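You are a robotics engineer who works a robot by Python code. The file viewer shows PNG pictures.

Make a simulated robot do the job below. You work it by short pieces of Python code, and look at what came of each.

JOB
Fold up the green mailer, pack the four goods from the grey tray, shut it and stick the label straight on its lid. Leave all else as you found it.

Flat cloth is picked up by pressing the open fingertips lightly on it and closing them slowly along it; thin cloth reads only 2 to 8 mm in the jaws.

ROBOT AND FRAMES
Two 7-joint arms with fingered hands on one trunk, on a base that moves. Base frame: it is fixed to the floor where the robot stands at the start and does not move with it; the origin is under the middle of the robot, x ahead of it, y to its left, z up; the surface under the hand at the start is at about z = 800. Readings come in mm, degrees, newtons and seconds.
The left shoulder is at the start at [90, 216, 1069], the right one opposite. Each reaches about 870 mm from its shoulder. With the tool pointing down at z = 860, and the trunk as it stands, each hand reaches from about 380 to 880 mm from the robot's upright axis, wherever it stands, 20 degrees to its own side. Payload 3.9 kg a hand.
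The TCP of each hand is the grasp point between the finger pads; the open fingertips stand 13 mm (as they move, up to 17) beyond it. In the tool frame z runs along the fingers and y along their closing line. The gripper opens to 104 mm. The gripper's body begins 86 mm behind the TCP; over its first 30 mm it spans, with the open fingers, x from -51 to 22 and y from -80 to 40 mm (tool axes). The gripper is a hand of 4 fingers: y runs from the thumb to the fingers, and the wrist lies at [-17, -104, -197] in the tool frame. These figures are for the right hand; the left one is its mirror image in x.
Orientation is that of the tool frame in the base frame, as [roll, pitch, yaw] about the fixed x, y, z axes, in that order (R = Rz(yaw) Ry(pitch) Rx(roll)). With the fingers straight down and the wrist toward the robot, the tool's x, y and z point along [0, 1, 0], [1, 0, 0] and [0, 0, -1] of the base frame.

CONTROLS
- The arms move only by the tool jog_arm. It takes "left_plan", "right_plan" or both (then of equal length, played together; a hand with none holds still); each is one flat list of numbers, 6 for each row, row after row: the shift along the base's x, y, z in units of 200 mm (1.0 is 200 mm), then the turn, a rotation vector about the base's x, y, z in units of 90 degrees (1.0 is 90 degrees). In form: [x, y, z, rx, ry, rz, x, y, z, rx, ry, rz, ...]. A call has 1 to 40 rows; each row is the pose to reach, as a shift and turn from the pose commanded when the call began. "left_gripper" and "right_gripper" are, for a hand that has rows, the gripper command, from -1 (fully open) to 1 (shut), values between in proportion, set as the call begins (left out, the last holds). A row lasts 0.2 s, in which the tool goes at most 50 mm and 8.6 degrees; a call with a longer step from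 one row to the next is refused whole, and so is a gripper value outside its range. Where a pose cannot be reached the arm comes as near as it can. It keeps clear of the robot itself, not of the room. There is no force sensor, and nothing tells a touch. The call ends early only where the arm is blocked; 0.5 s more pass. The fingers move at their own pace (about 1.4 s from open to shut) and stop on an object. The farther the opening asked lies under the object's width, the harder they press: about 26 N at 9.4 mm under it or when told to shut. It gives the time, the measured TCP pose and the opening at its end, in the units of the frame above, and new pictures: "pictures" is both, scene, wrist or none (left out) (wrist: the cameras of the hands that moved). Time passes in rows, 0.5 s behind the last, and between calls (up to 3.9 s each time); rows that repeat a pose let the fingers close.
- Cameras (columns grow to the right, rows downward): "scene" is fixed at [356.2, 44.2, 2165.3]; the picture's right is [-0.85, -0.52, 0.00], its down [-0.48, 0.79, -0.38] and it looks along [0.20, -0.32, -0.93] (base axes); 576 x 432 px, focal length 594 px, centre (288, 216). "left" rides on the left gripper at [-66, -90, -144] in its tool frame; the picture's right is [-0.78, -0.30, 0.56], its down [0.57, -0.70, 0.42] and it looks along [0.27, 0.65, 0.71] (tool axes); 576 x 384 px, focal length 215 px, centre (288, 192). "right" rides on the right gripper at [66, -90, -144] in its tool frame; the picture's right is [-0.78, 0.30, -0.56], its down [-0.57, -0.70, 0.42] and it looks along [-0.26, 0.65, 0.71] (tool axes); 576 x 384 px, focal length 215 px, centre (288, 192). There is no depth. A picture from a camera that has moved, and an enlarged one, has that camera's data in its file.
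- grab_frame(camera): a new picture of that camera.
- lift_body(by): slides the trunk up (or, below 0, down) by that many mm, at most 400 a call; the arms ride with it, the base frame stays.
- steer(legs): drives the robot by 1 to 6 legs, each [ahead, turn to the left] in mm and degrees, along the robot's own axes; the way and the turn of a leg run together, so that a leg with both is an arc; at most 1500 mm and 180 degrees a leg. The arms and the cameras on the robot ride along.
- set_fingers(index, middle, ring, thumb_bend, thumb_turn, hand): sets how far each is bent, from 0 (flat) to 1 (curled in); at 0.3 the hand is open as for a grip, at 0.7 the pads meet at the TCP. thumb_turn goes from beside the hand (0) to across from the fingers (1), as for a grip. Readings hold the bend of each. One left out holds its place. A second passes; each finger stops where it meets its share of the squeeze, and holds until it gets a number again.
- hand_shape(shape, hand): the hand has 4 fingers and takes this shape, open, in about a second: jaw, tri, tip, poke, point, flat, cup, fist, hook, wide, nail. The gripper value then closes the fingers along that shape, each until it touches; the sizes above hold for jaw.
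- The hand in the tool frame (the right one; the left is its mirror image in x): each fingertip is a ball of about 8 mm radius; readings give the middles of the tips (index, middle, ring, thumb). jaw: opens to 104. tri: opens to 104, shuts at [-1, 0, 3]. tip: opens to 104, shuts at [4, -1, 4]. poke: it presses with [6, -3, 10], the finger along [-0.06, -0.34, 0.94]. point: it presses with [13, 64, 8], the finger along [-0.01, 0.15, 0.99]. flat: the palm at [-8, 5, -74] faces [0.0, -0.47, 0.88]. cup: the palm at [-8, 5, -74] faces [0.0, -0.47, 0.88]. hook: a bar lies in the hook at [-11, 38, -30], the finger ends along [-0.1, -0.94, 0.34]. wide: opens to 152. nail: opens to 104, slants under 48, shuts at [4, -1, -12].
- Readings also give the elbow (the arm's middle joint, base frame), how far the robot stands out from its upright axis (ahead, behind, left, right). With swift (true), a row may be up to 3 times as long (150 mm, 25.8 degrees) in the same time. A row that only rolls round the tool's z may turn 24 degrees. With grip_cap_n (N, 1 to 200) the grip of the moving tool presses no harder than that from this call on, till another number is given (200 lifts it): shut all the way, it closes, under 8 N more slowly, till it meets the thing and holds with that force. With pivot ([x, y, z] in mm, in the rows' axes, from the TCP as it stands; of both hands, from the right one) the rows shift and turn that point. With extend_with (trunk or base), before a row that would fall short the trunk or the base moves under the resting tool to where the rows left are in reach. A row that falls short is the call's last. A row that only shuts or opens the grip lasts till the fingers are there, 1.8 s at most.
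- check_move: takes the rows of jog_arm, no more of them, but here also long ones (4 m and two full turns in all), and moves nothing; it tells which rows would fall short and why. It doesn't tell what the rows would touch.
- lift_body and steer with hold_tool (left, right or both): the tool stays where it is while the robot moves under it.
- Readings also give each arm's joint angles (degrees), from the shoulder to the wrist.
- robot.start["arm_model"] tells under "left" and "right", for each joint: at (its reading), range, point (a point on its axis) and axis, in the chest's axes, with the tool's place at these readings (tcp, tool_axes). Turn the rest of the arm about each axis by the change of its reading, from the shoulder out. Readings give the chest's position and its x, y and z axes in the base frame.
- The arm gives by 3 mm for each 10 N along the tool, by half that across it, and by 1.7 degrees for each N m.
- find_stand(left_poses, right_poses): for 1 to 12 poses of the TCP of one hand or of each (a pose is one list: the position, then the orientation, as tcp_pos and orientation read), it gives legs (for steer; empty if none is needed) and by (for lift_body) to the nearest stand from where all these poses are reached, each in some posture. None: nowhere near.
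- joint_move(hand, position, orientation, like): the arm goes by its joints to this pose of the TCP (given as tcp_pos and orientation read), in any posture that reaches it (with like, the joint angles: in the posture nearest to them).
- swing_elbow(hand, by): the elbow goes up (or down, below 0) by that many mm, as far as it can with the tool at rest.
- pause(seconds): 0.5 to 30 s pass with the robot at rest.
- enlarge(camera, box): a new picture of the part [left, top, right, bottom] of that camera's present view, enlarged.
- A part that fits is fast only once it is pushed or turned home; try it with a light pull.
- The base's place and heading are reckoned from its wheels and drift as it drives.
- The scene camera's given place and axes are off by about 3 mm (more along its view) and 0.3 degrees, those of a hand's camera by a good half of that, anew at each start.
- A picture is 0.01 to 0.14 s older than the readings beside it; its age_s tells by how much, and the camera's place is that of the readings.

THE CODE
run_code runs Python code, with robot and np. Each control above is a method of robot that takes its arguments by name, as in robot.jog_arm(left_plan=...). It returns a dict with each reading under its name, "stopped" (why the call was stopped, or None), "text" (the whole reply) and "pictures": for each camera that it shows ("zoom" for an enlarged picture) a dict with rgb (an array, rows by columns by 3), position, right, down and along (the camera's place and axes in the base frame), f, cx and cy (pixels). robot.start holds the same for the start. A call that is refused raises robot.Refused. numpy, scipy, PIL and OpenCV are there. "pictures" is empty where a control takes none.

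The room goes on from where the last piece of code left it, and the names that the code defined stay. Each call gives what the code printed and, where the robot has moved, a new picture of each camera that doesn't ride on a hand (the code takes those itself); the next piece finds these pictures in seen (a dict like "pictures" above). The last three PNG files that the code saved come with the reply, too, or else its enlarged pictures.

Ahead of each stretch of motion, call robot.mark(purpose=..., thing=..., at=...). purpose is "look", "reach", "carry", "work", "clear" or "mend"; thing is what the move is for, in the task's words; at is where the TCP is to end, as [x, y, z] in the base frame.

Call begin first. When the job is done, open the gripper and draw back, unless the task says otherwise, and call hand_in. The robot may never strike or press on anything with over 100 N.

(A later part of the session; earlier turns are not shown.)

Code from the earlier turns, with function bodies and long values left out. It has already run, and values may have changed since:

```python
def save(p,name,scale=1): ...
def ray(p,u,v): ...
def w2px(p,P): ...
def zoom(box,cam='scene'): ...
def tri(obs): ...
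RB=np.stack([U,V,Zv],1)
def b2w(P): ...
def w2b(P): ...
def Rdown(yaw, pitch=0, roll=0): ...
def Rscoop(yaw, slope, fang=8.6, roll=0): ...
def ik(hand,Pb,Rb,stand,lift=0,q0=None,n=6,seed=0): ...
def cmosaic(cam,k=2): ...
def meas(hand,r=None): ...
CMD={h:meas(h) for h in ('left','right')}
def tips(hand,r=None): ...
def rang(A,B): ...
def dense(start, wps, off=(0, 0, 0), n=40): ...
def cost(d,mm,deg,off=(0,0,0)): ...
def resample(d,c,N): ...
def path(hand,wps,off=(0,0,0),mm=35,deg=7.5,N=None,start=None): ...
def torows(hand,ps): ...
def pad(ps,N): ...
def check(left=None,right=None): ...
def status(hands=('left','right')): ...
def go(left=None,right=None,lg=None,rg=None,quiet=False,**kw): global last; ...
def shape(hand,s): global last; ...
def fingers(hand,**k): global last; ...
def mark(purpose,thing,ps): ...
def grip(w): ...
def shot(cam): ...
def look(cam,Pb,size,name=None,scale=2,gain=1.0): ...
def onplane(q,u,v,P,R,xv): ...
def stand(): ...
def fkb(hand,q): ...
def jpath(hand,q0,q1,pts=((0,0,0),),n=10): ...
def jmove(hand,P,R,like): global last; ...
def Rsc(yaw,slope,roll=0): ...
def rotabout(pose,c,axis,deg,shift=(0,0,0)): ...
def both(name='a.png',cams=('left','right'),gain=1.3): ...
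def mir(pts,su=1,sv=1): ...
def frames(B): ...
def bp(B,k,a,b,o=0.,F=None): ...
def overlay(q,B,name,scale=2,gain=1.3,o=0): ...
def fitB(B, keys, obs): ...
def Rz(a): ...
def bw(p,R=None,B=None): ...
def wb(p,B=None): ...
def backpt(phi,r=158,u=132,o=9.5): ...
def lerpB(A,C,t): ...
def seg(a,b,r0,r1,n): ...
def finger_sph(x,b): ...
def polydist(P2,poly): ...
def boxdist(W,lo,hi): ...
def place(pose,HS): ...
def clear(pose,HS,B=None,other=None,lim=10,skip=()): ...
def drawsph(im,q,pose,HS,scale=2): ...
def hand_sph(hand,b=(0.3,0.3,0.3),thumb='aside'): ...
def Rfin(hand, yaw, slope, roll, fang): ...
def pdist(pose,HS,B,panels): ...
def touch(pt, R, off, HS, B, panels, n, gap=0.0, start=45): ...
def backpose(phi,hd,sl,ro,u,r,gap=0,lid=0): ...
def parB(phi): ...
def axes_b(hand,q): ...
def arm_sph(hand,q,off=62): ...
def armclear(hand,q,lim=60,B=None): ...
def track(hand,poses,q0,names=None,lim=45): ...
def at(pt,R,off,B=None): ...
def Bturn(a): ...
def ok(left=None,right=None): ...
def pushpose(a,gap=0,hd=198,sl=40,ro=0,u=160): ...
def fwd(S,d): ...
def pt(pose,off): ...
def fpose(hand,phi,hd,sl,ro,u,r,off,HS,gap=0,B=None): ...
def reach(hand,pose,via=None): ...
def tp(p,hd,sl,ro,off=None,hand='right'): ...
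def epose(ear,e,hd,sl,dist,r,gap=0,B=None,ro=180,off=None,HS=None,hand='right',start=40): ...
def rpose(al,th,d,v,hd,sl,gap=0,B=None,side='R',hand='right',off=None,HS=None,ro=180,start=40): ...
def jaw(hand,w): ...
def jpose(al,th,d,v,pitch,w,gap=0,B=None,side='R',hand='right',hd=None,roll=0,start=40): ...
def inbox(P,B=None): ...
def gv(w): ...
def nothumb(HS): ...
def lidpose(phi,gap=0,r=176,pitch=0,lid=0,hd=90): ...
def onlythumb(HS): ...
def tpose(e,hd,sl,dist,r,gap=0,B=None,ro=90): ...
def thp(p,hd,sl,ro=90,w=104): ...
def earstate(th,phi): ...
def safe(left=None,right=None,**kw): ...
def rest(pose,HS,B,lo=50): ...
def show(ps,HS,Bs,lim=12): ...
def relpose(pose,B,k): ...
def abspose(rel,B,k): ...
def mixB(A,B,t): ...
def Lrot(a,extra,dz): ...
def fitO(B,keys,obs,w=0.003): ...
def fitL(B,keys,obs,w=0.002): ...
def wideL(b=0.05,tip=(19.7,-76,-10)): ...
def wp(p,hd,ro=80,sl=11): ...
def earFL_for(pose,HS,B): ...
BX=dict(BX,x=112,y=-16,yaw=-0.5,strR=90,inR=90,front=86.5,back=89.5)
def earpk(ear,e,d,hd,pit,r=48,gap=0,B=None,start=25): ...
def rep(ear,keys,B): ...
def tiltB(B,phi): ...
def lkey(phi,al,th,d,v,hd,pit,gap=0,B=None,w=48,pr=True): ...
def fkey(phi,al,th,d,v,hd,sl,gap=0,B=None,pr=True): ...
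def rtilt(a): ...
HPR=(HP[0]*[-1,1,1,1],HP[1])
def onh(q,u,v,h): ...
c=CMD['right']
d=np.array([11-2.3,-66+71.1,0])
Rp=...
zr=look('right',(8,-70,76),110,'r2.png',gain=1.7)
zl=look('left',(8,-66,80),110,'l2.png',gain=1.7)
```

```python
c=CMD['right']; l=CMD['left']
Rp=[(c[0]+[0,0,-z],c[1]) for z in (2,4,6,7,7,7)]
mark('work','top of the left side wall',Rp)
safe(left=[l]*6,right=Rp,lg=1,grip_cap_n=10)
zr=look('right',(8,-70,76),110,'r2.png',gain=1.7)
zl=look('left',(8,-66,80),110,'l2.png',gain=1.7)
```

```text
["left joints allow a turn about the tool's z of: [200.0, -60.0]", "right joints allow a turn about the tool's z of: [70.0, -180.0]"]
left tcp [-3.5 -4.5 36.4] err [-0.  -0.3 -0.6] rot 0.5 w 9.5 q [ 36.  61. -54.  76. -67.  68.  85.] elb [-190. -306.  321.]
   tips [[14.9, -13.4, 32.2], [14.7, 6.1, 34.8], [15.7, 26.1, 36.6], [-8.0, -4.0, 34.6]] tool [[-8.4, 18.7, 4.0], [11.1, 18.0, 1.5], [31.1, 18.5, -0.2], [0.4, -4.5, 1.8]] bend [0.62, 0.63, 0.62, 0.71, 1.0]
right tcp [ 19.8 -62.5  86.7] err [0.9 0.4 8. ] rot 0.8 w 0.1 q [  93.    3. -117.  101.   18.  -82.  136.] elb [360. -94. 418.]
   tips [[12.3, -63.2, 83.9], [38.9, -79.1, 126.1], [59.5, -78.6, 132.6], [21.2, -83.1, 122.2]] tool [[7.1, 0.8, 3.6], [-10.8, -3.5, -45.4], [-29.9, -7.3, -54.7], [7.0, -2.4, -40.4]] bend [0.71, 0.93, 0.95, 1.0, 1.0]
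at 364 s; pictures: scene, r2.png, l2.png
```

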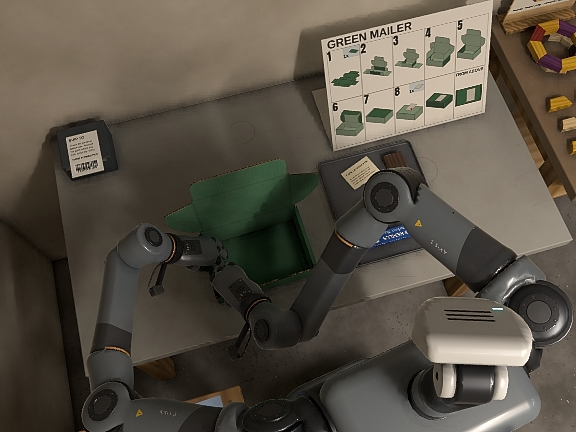

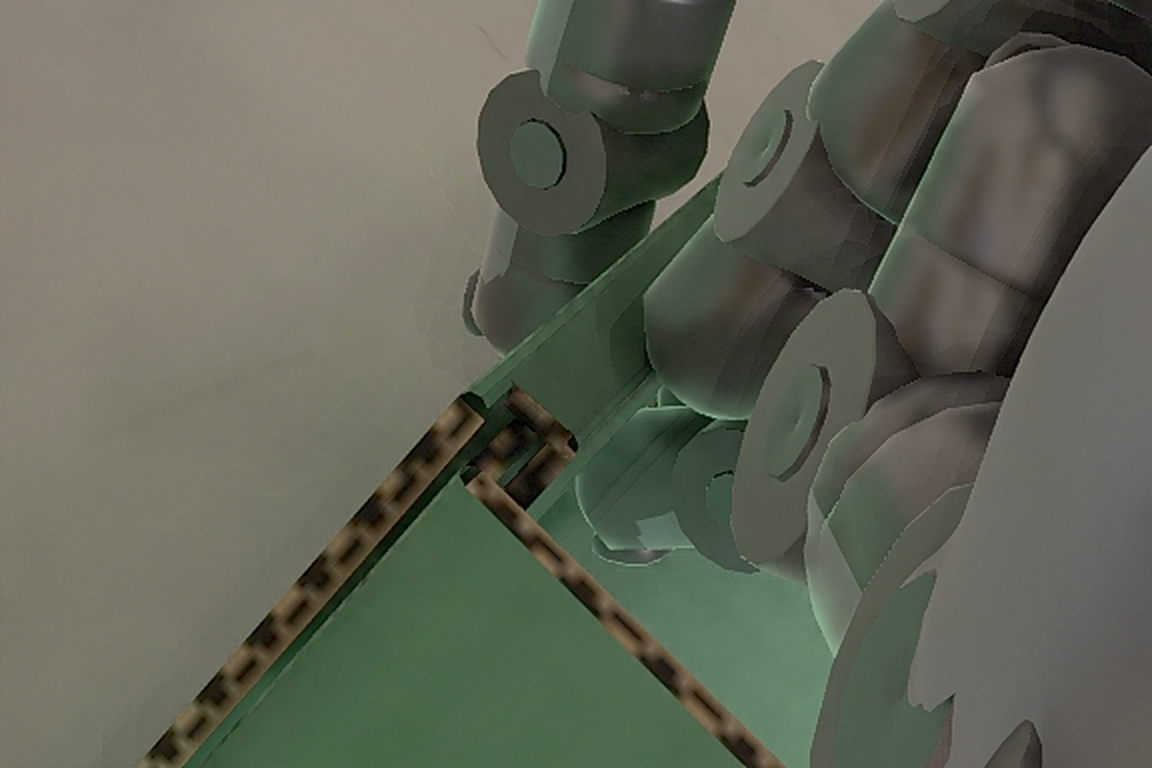

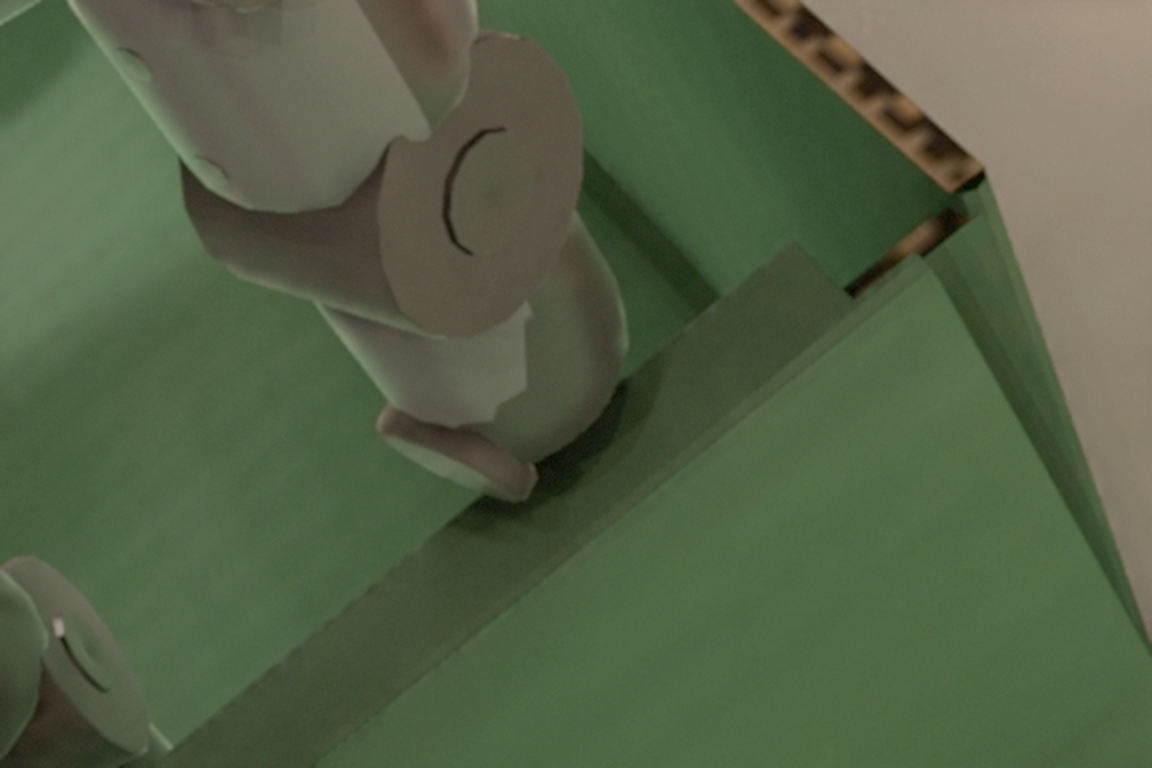

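```python
zr=look('right',(8,-76,76),96,'r2.png',gain=1.7)
zl=look('left',(8,-76,78),96,'l2.png',gain=1.7)
z=look('scene',(40,0,50),170,'s.png',gain=1.4)
```

```text
at 364 s; pictures: r2.png, l2.png, s.png
```

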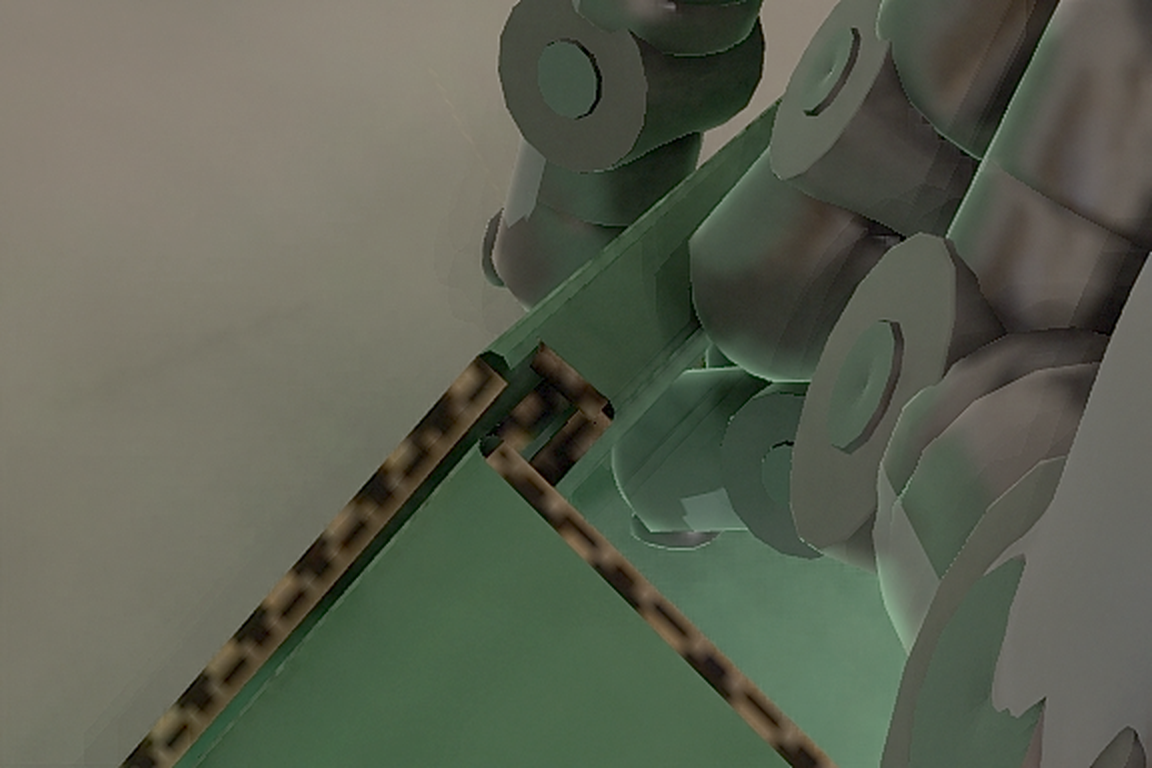

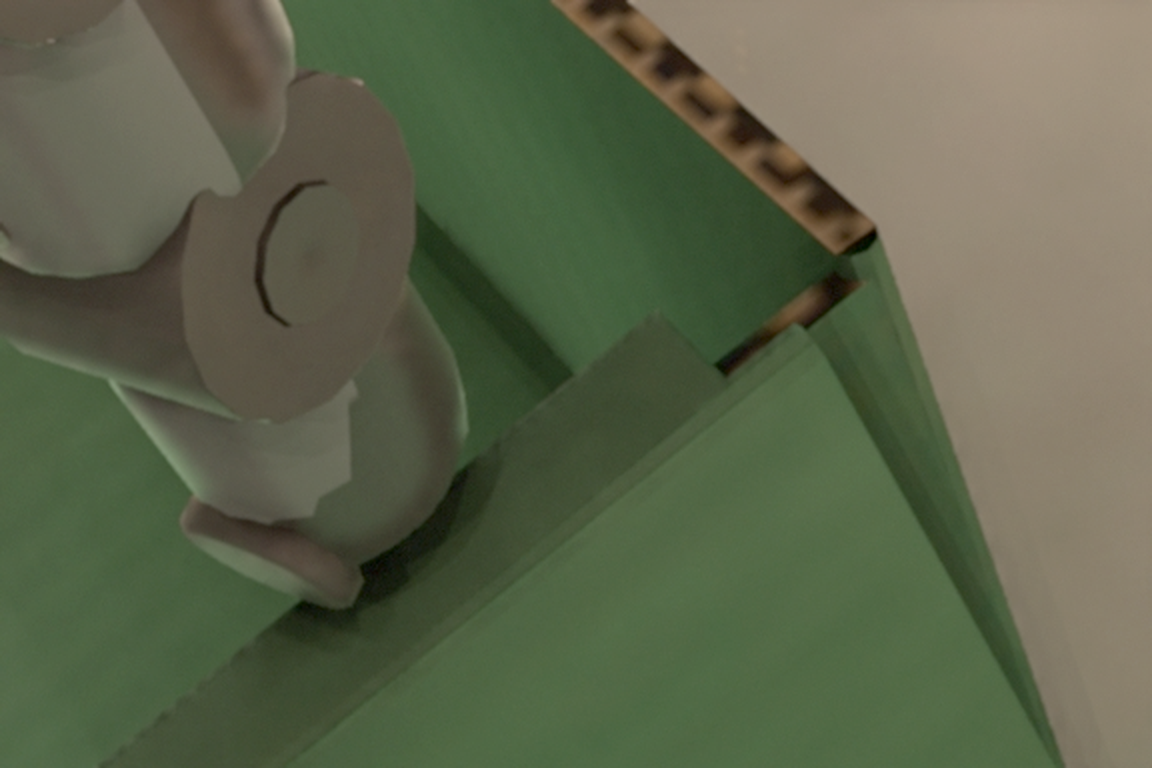

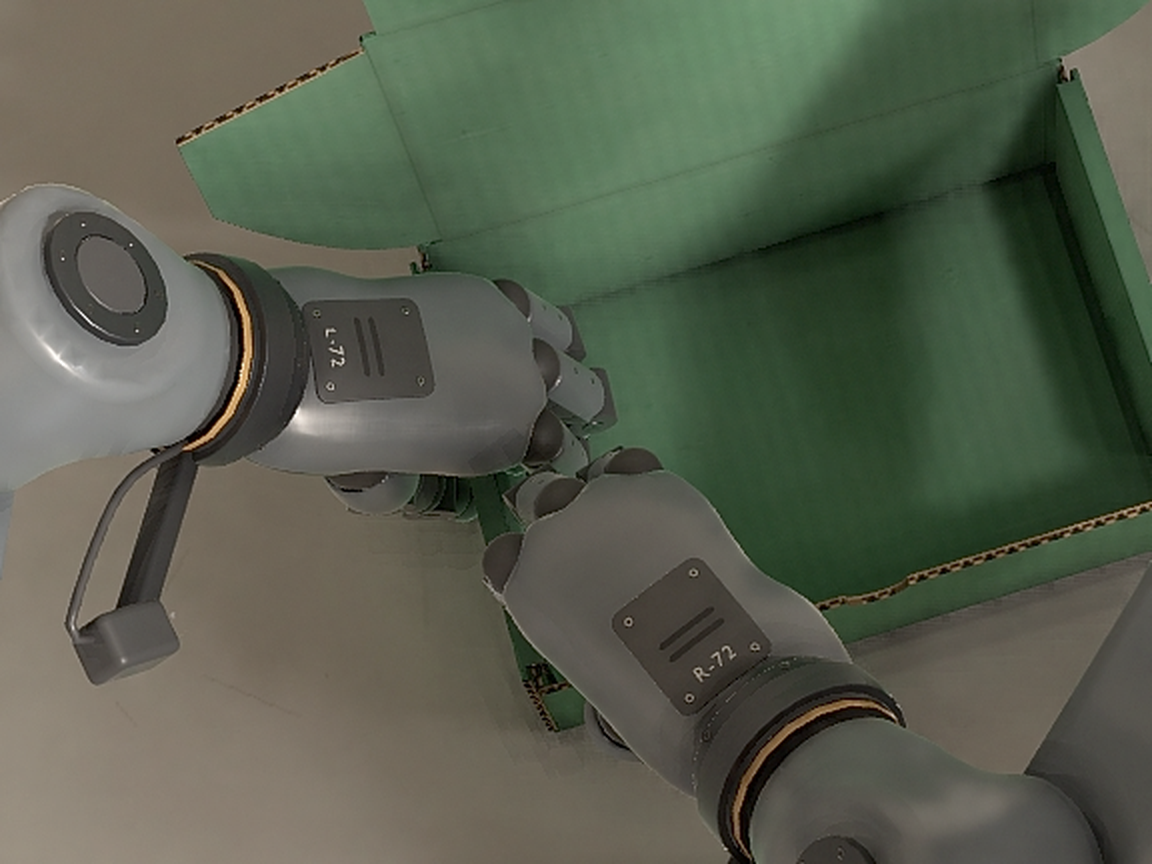

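```python
c=CMD['right']; l=CMD['left']
Rp=[(c[0]+d,c[1]) for d in ([0,0,10],[2,-2,22],[12,-4,36],[30,-6,44])]
mark('clear','top of the left side wall',Rp)
safe(right=Rp,quiet=True)
safe(left=[l,(l[0]+[3,0,0],l[1])],lg=gv(32),grip_cap_n=200)
zr=look('right',(14,-40,20),160,'r2.png',gain=1.9)
z=look('scene',(60,0,50),170,'s.png',gain=1.4)
```

```text
["right joints allow a turn about the tool's z of: [60.0, -190.0]"]
["left joints allow a turn about the tool's z of: [170.0, -60.0]"]
left tcp [-0.3 -3.5 35.2] err [ 0.2  0.8 -1.8] rot 0.3 w 33.8 q [ 36.  62. -54.  77. -67.  68.  86.] elb [-190. -305.  320.]
   tips [[23.8, -13.3, 31.0], [24.4, 6.7, 32.4], [24.3, 28.6, 35.3], [-25.7, -3.2, 32.0]] tool [[-9.2, 24.3, 4.1], [10.8, 24.4, 2.8], [32.7, 23.8, 0.0], [-0.4, -25.4, 3.2]] bend [0.58, 0.58, 0.58, 0.57, 1.0]
at 367 s; pictures: scene, r2.png, s.png
```

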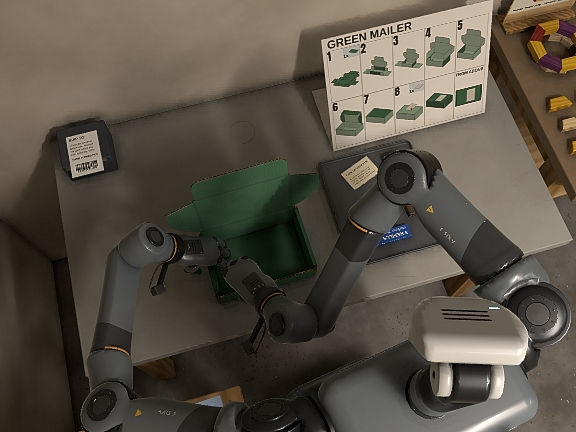

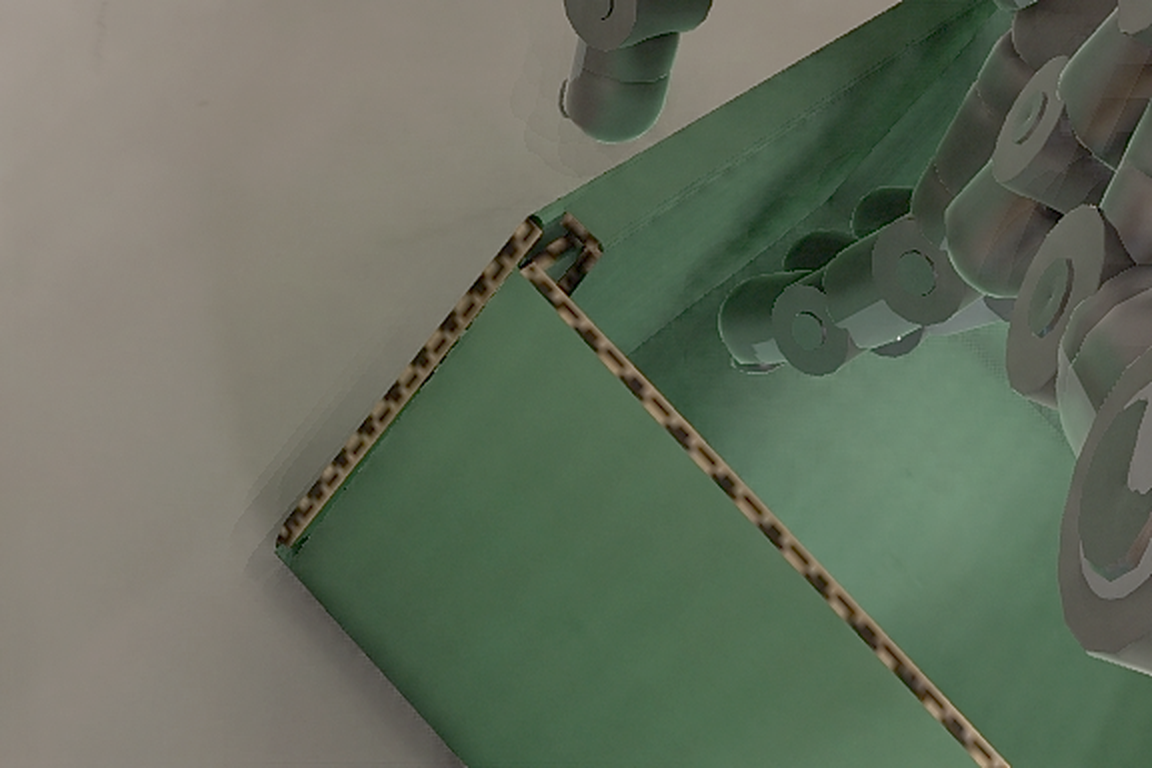

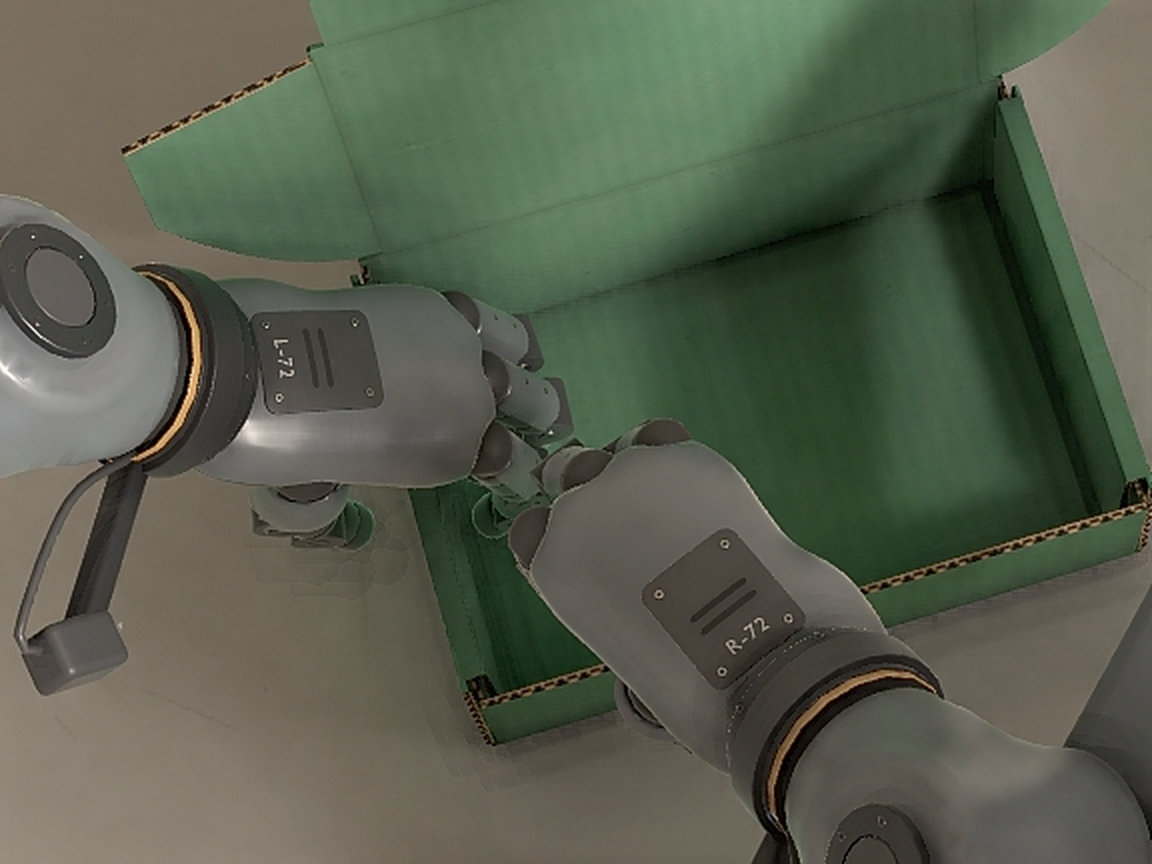

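```python
z=zoom([318,0,414,72],'scene'); save(z,'a.png',2)
z=zoom([400,0,496,72],'scene'); save(z,'b.png',2)
z=zoom([326,60,422,150],'scene'); save(z,'c.png',2)
```

```text
at 367 s; pictures: a.png, b.png, c.png
```

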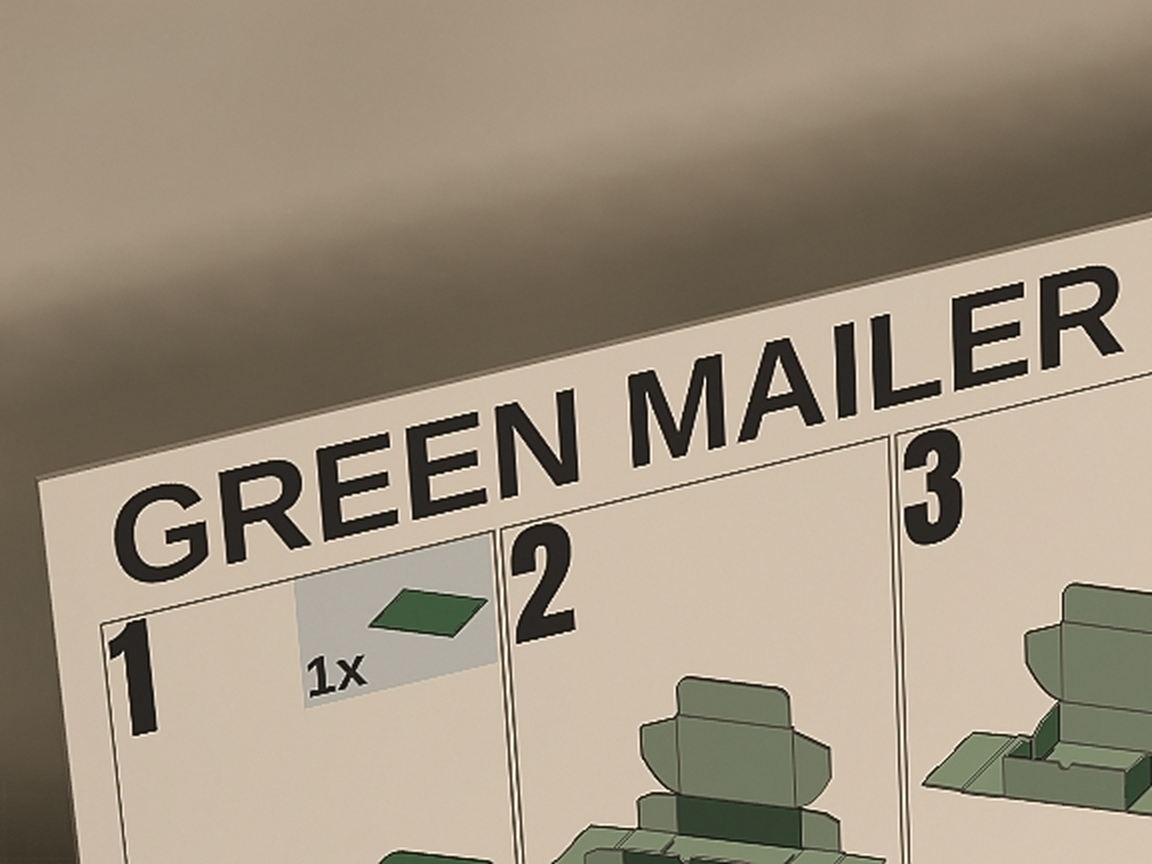

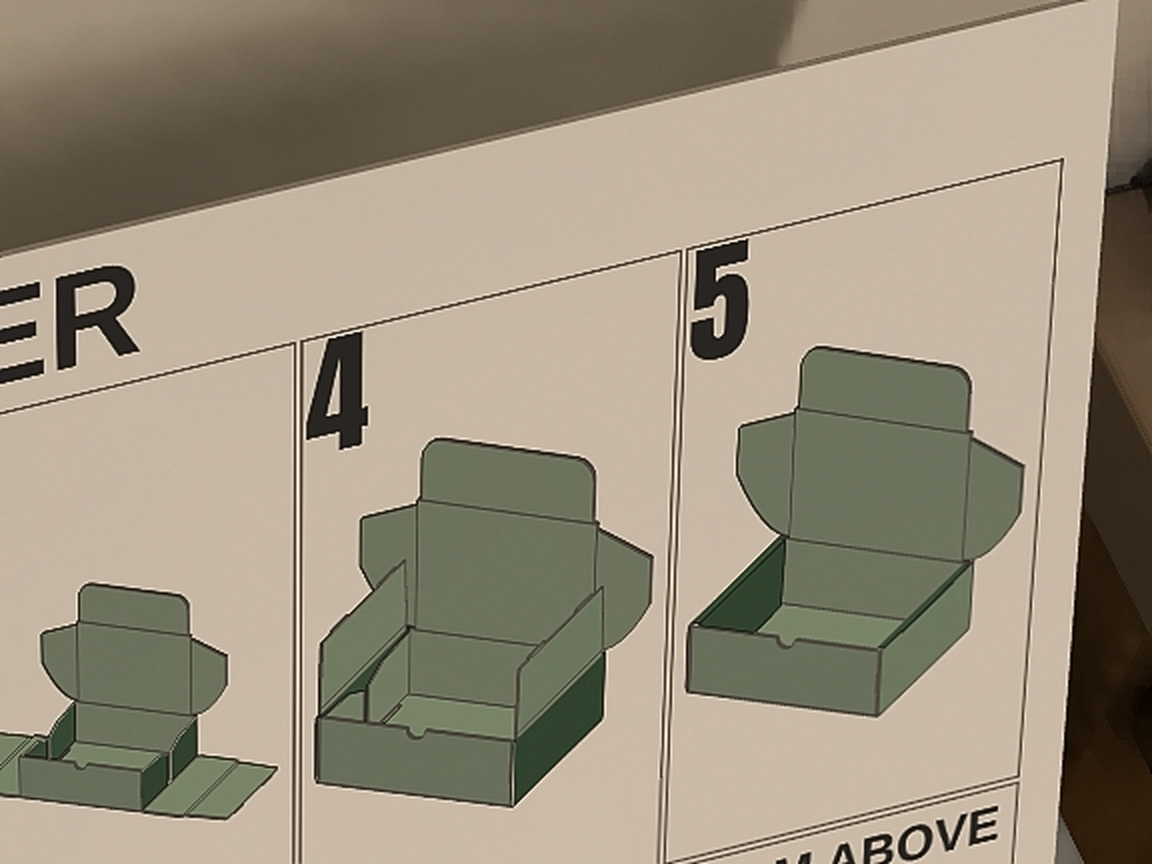

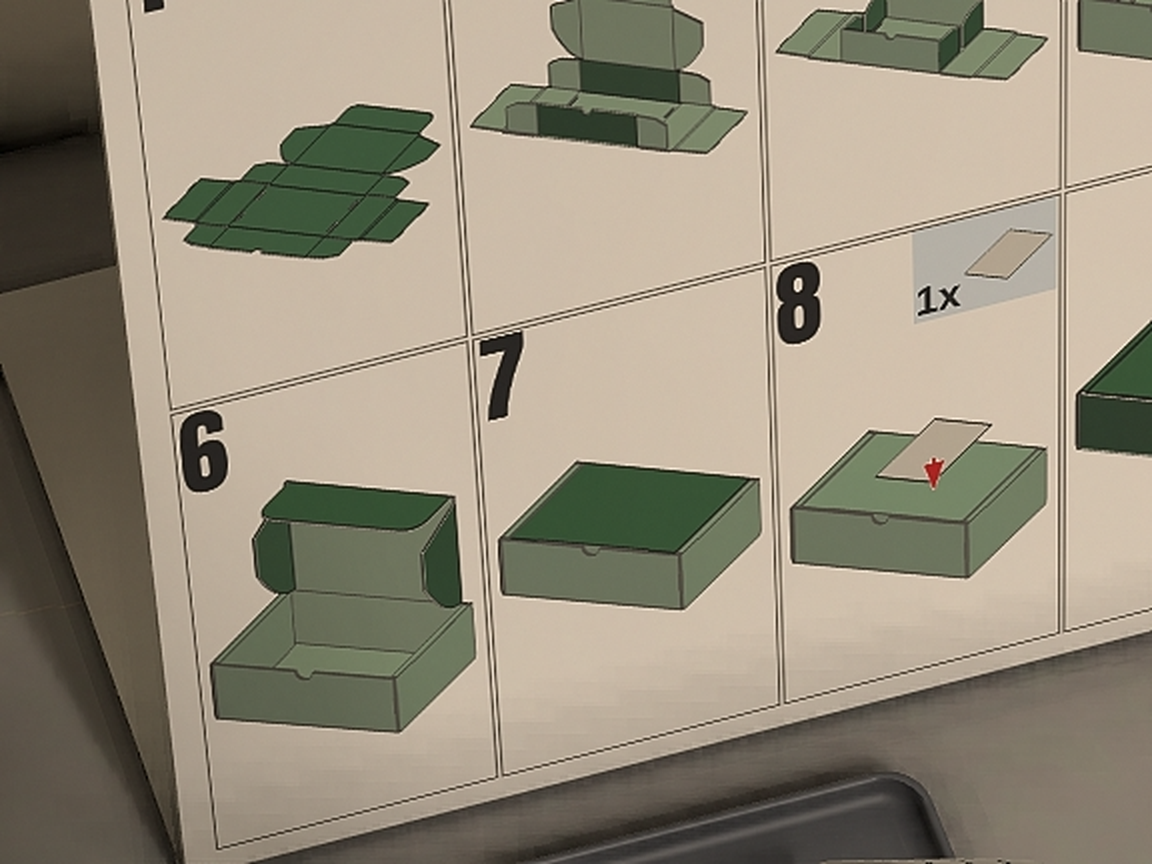

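```python
z=zoom([396,60,492,132],'scene'); save(z,'a.png',2)
z=zoom([390,20,486,92],'scene'); save(z,'b.png',2)
```

```text
at 367 s; pictures: a.png, b.png
```

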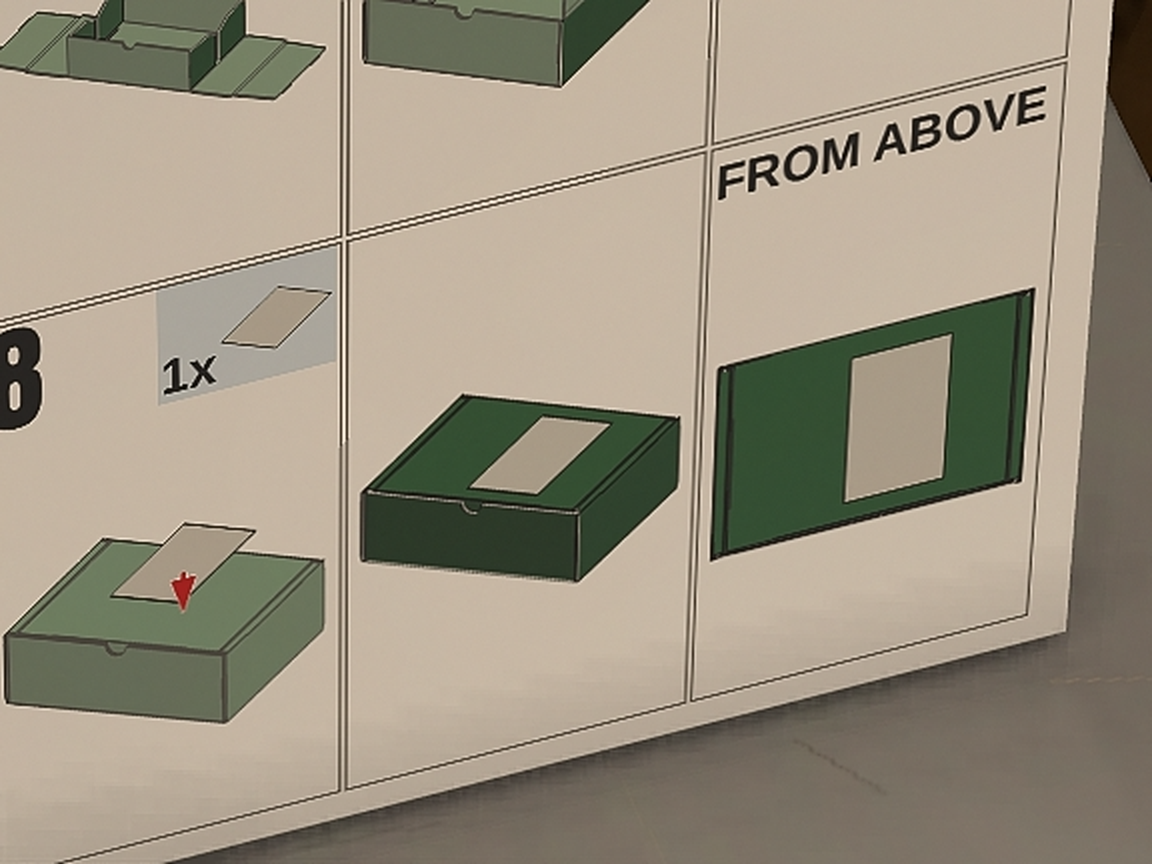

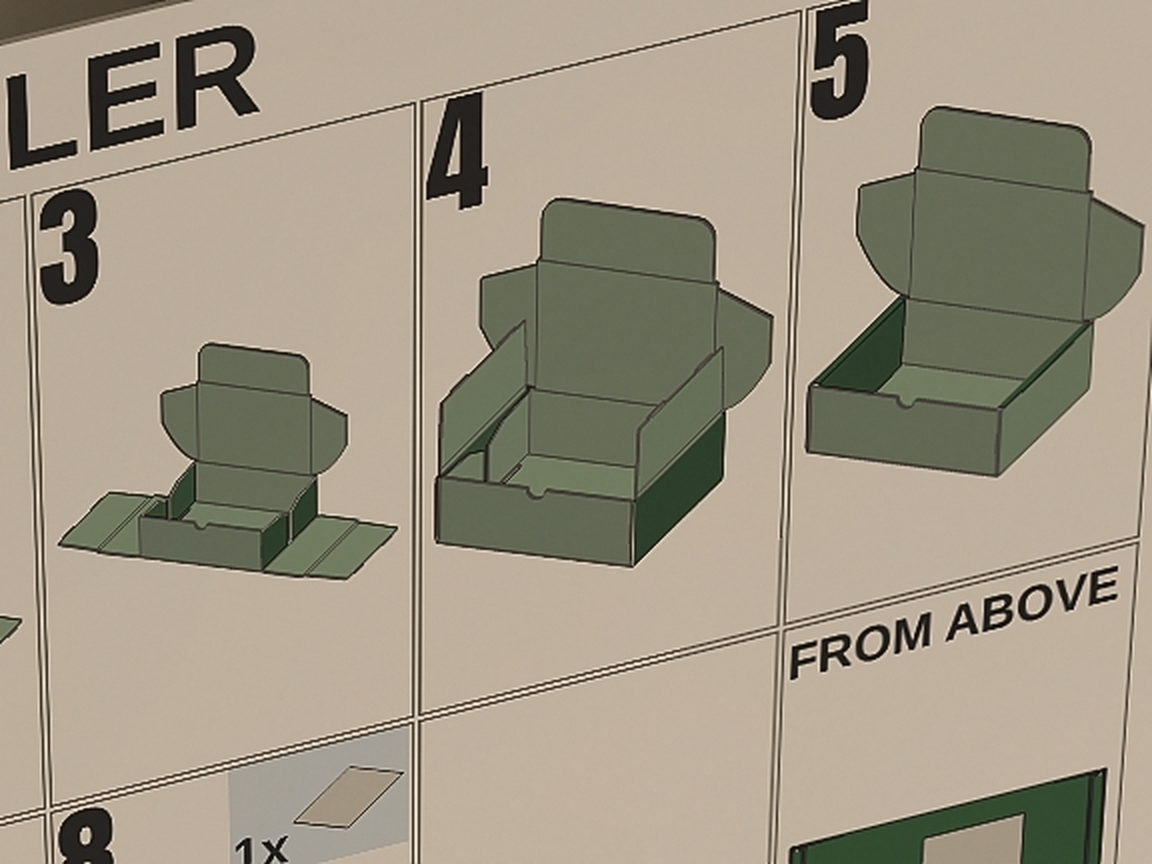

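```python
l=CMD['left']; c=CMD['right']
Lp=path('left',[(l[0]+[1,0,35],l[1]),(l[0]+[0,0,62],l[1]),(np.array([-30,-8,122.]),Rdown(4,8)),(np.array([-85,-15,130.]),Rdown(10,16))],mm=22)
Rp=path('right',[(np.array([130,-70,140.]),Rdown(122,20)),(np.array([330,-50,145.]),Rdown(152,8)),(np.array([480,20,135.]),Rdown(178,0))],mm=44)
print(len(Lp),len(Rp))
BX.update(strL=90,inL=90)
for a,b in zip(pad(Lp,len(Rp)),Rp): print(clear(a,jaw('left',33)[0],BX,lim=5),clear(b,HPR,BX,other=(a,jaw('left',33)[0]),lim=12))
print(ok(Lp,Rp))
```

```text
8 11
{'indextip/inL': 5} {}
{'indextip/inL': 5} {}
{} {}
{} {}
{} {}
{} {}
{} {}
{} {}
{} {}
{} {}
{} {}
every row is in reach
at 367 s; pictures: scene
```

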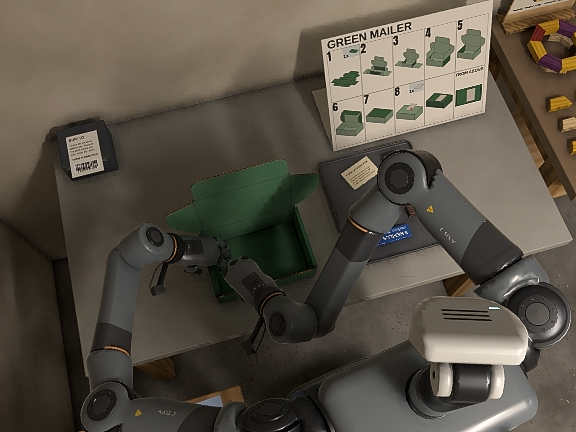

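```python
zc=look('scene',(427,143,5),60,'a.png',gain=1.2)
mark('clear','left side wall of the green mailer',Lp)
mark('reach','pen box in the grey tray',Rp)
safe(left=Lp,right=Rp,lg=gv(40))
qr=shot('right'); save(qr,'r.png',2)
z=look('scene',(120,0,40),170); overlay(z,BX,'s.png');
```

```text
["left joints allow a turn about the tool's z of: [260.0, -70.0]", "right joints allow a turn about the tool's z of: [40.0, -290.0]"]
left tcp [-84.2 -13.3 130.1] err [0.8 1.7 0.1] rot 0.2 w 39.8 q [ 26.  74. -40.  76. -44.  75.  79.] elb [-224. -363.  348.]
   tips [[-55.3, -17.6, 134.3], [-59.2, 2.0, 133.3], [-63.0, 23.1, 138.4], [-111.1, -17.8, 119.4]] tool [[-9.2, 27.8, 3.5], [10.7, 27.1, 4.4], [32.2, 28.4, -0.4], [0.2, -29.2, 2.8]] bend [0.54, 0.55, 0.55, 0.55, 1.0]
right tcp [479.3  21.8 129.7] err [-0.7  1.8 -5.3] rot 0.8 w 0.1 q [  90.   92. -124.  105.  -30.   42.   84.] elb [ 734. -217.  507.]
   tips [[479.2, 15.4, 126.6], [482.6, 32.4, 175.1], [486.8, 51.4, 184.5], [482.8, 14.7, 169.5]] tool [[6.4, 0.0, 3.1], [-10.8, -3.5, -45.4], [-29.9, -7.3, -54.7], [6.9, -4.0, -39.8]] bend [0.71, 0.93, 0.95, 1.0, 1.0]
at 370 s; pictures: scene, a.png, r.png, s.png
```

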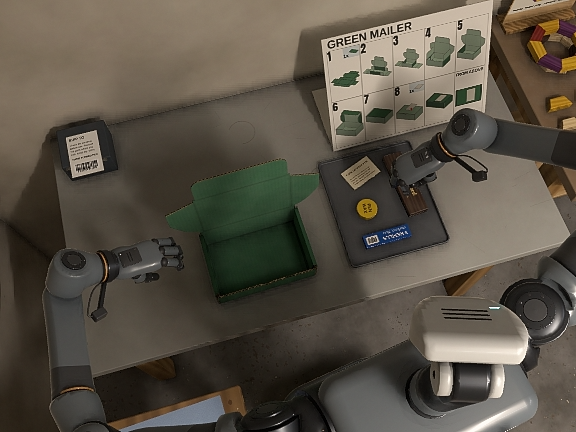

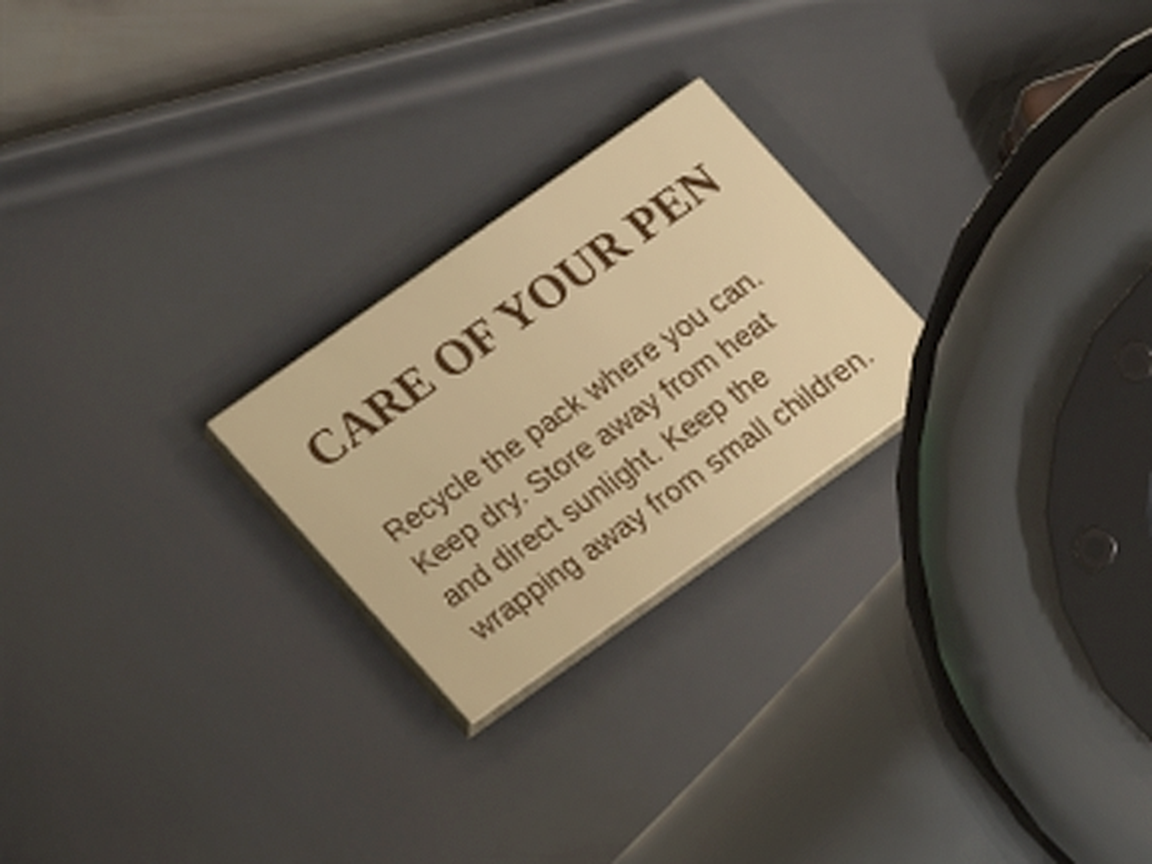

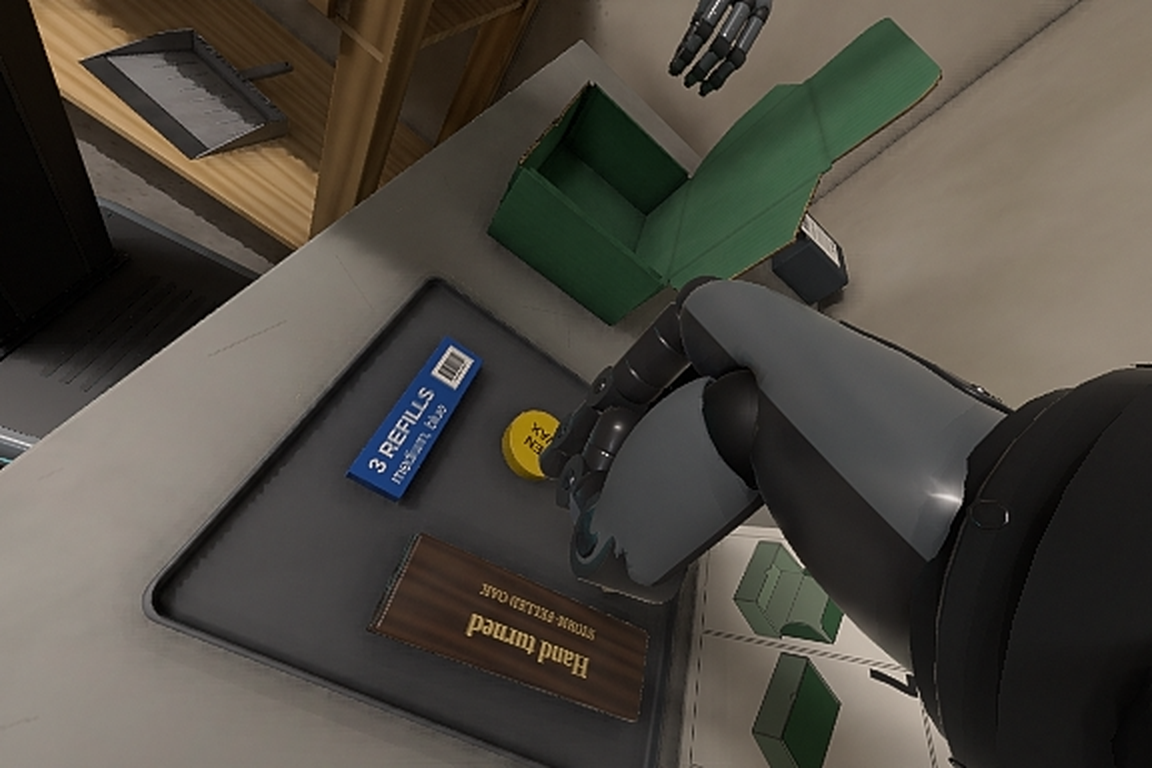

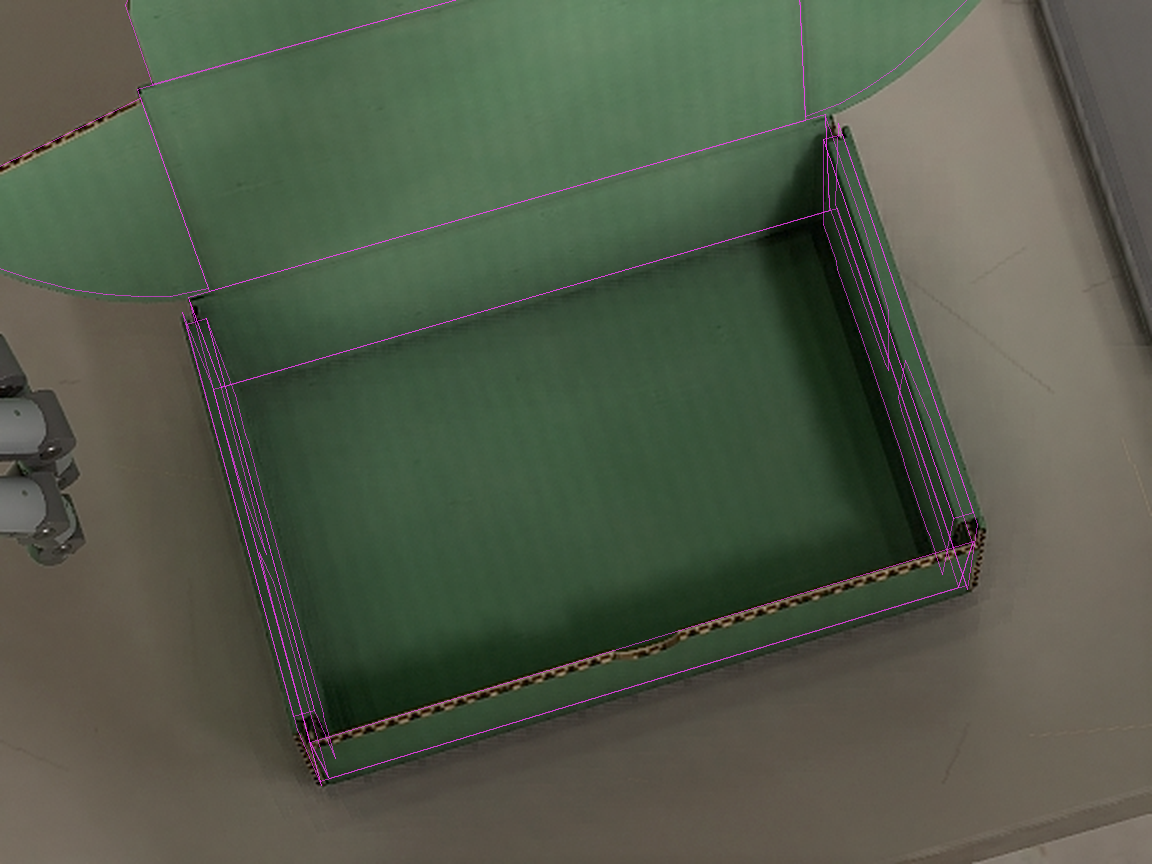

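```python
zs=look('scene',(455,40,10),130,'a.png',gain=1.3)
zr=look('right',(480,20,10),250,'b.png',gain=1.5)
zl=look('left',(450,40,10),96,'c.png',gain=1.5)
```

```text
at 370 s; pictures: a.png, b.png, c.png
```

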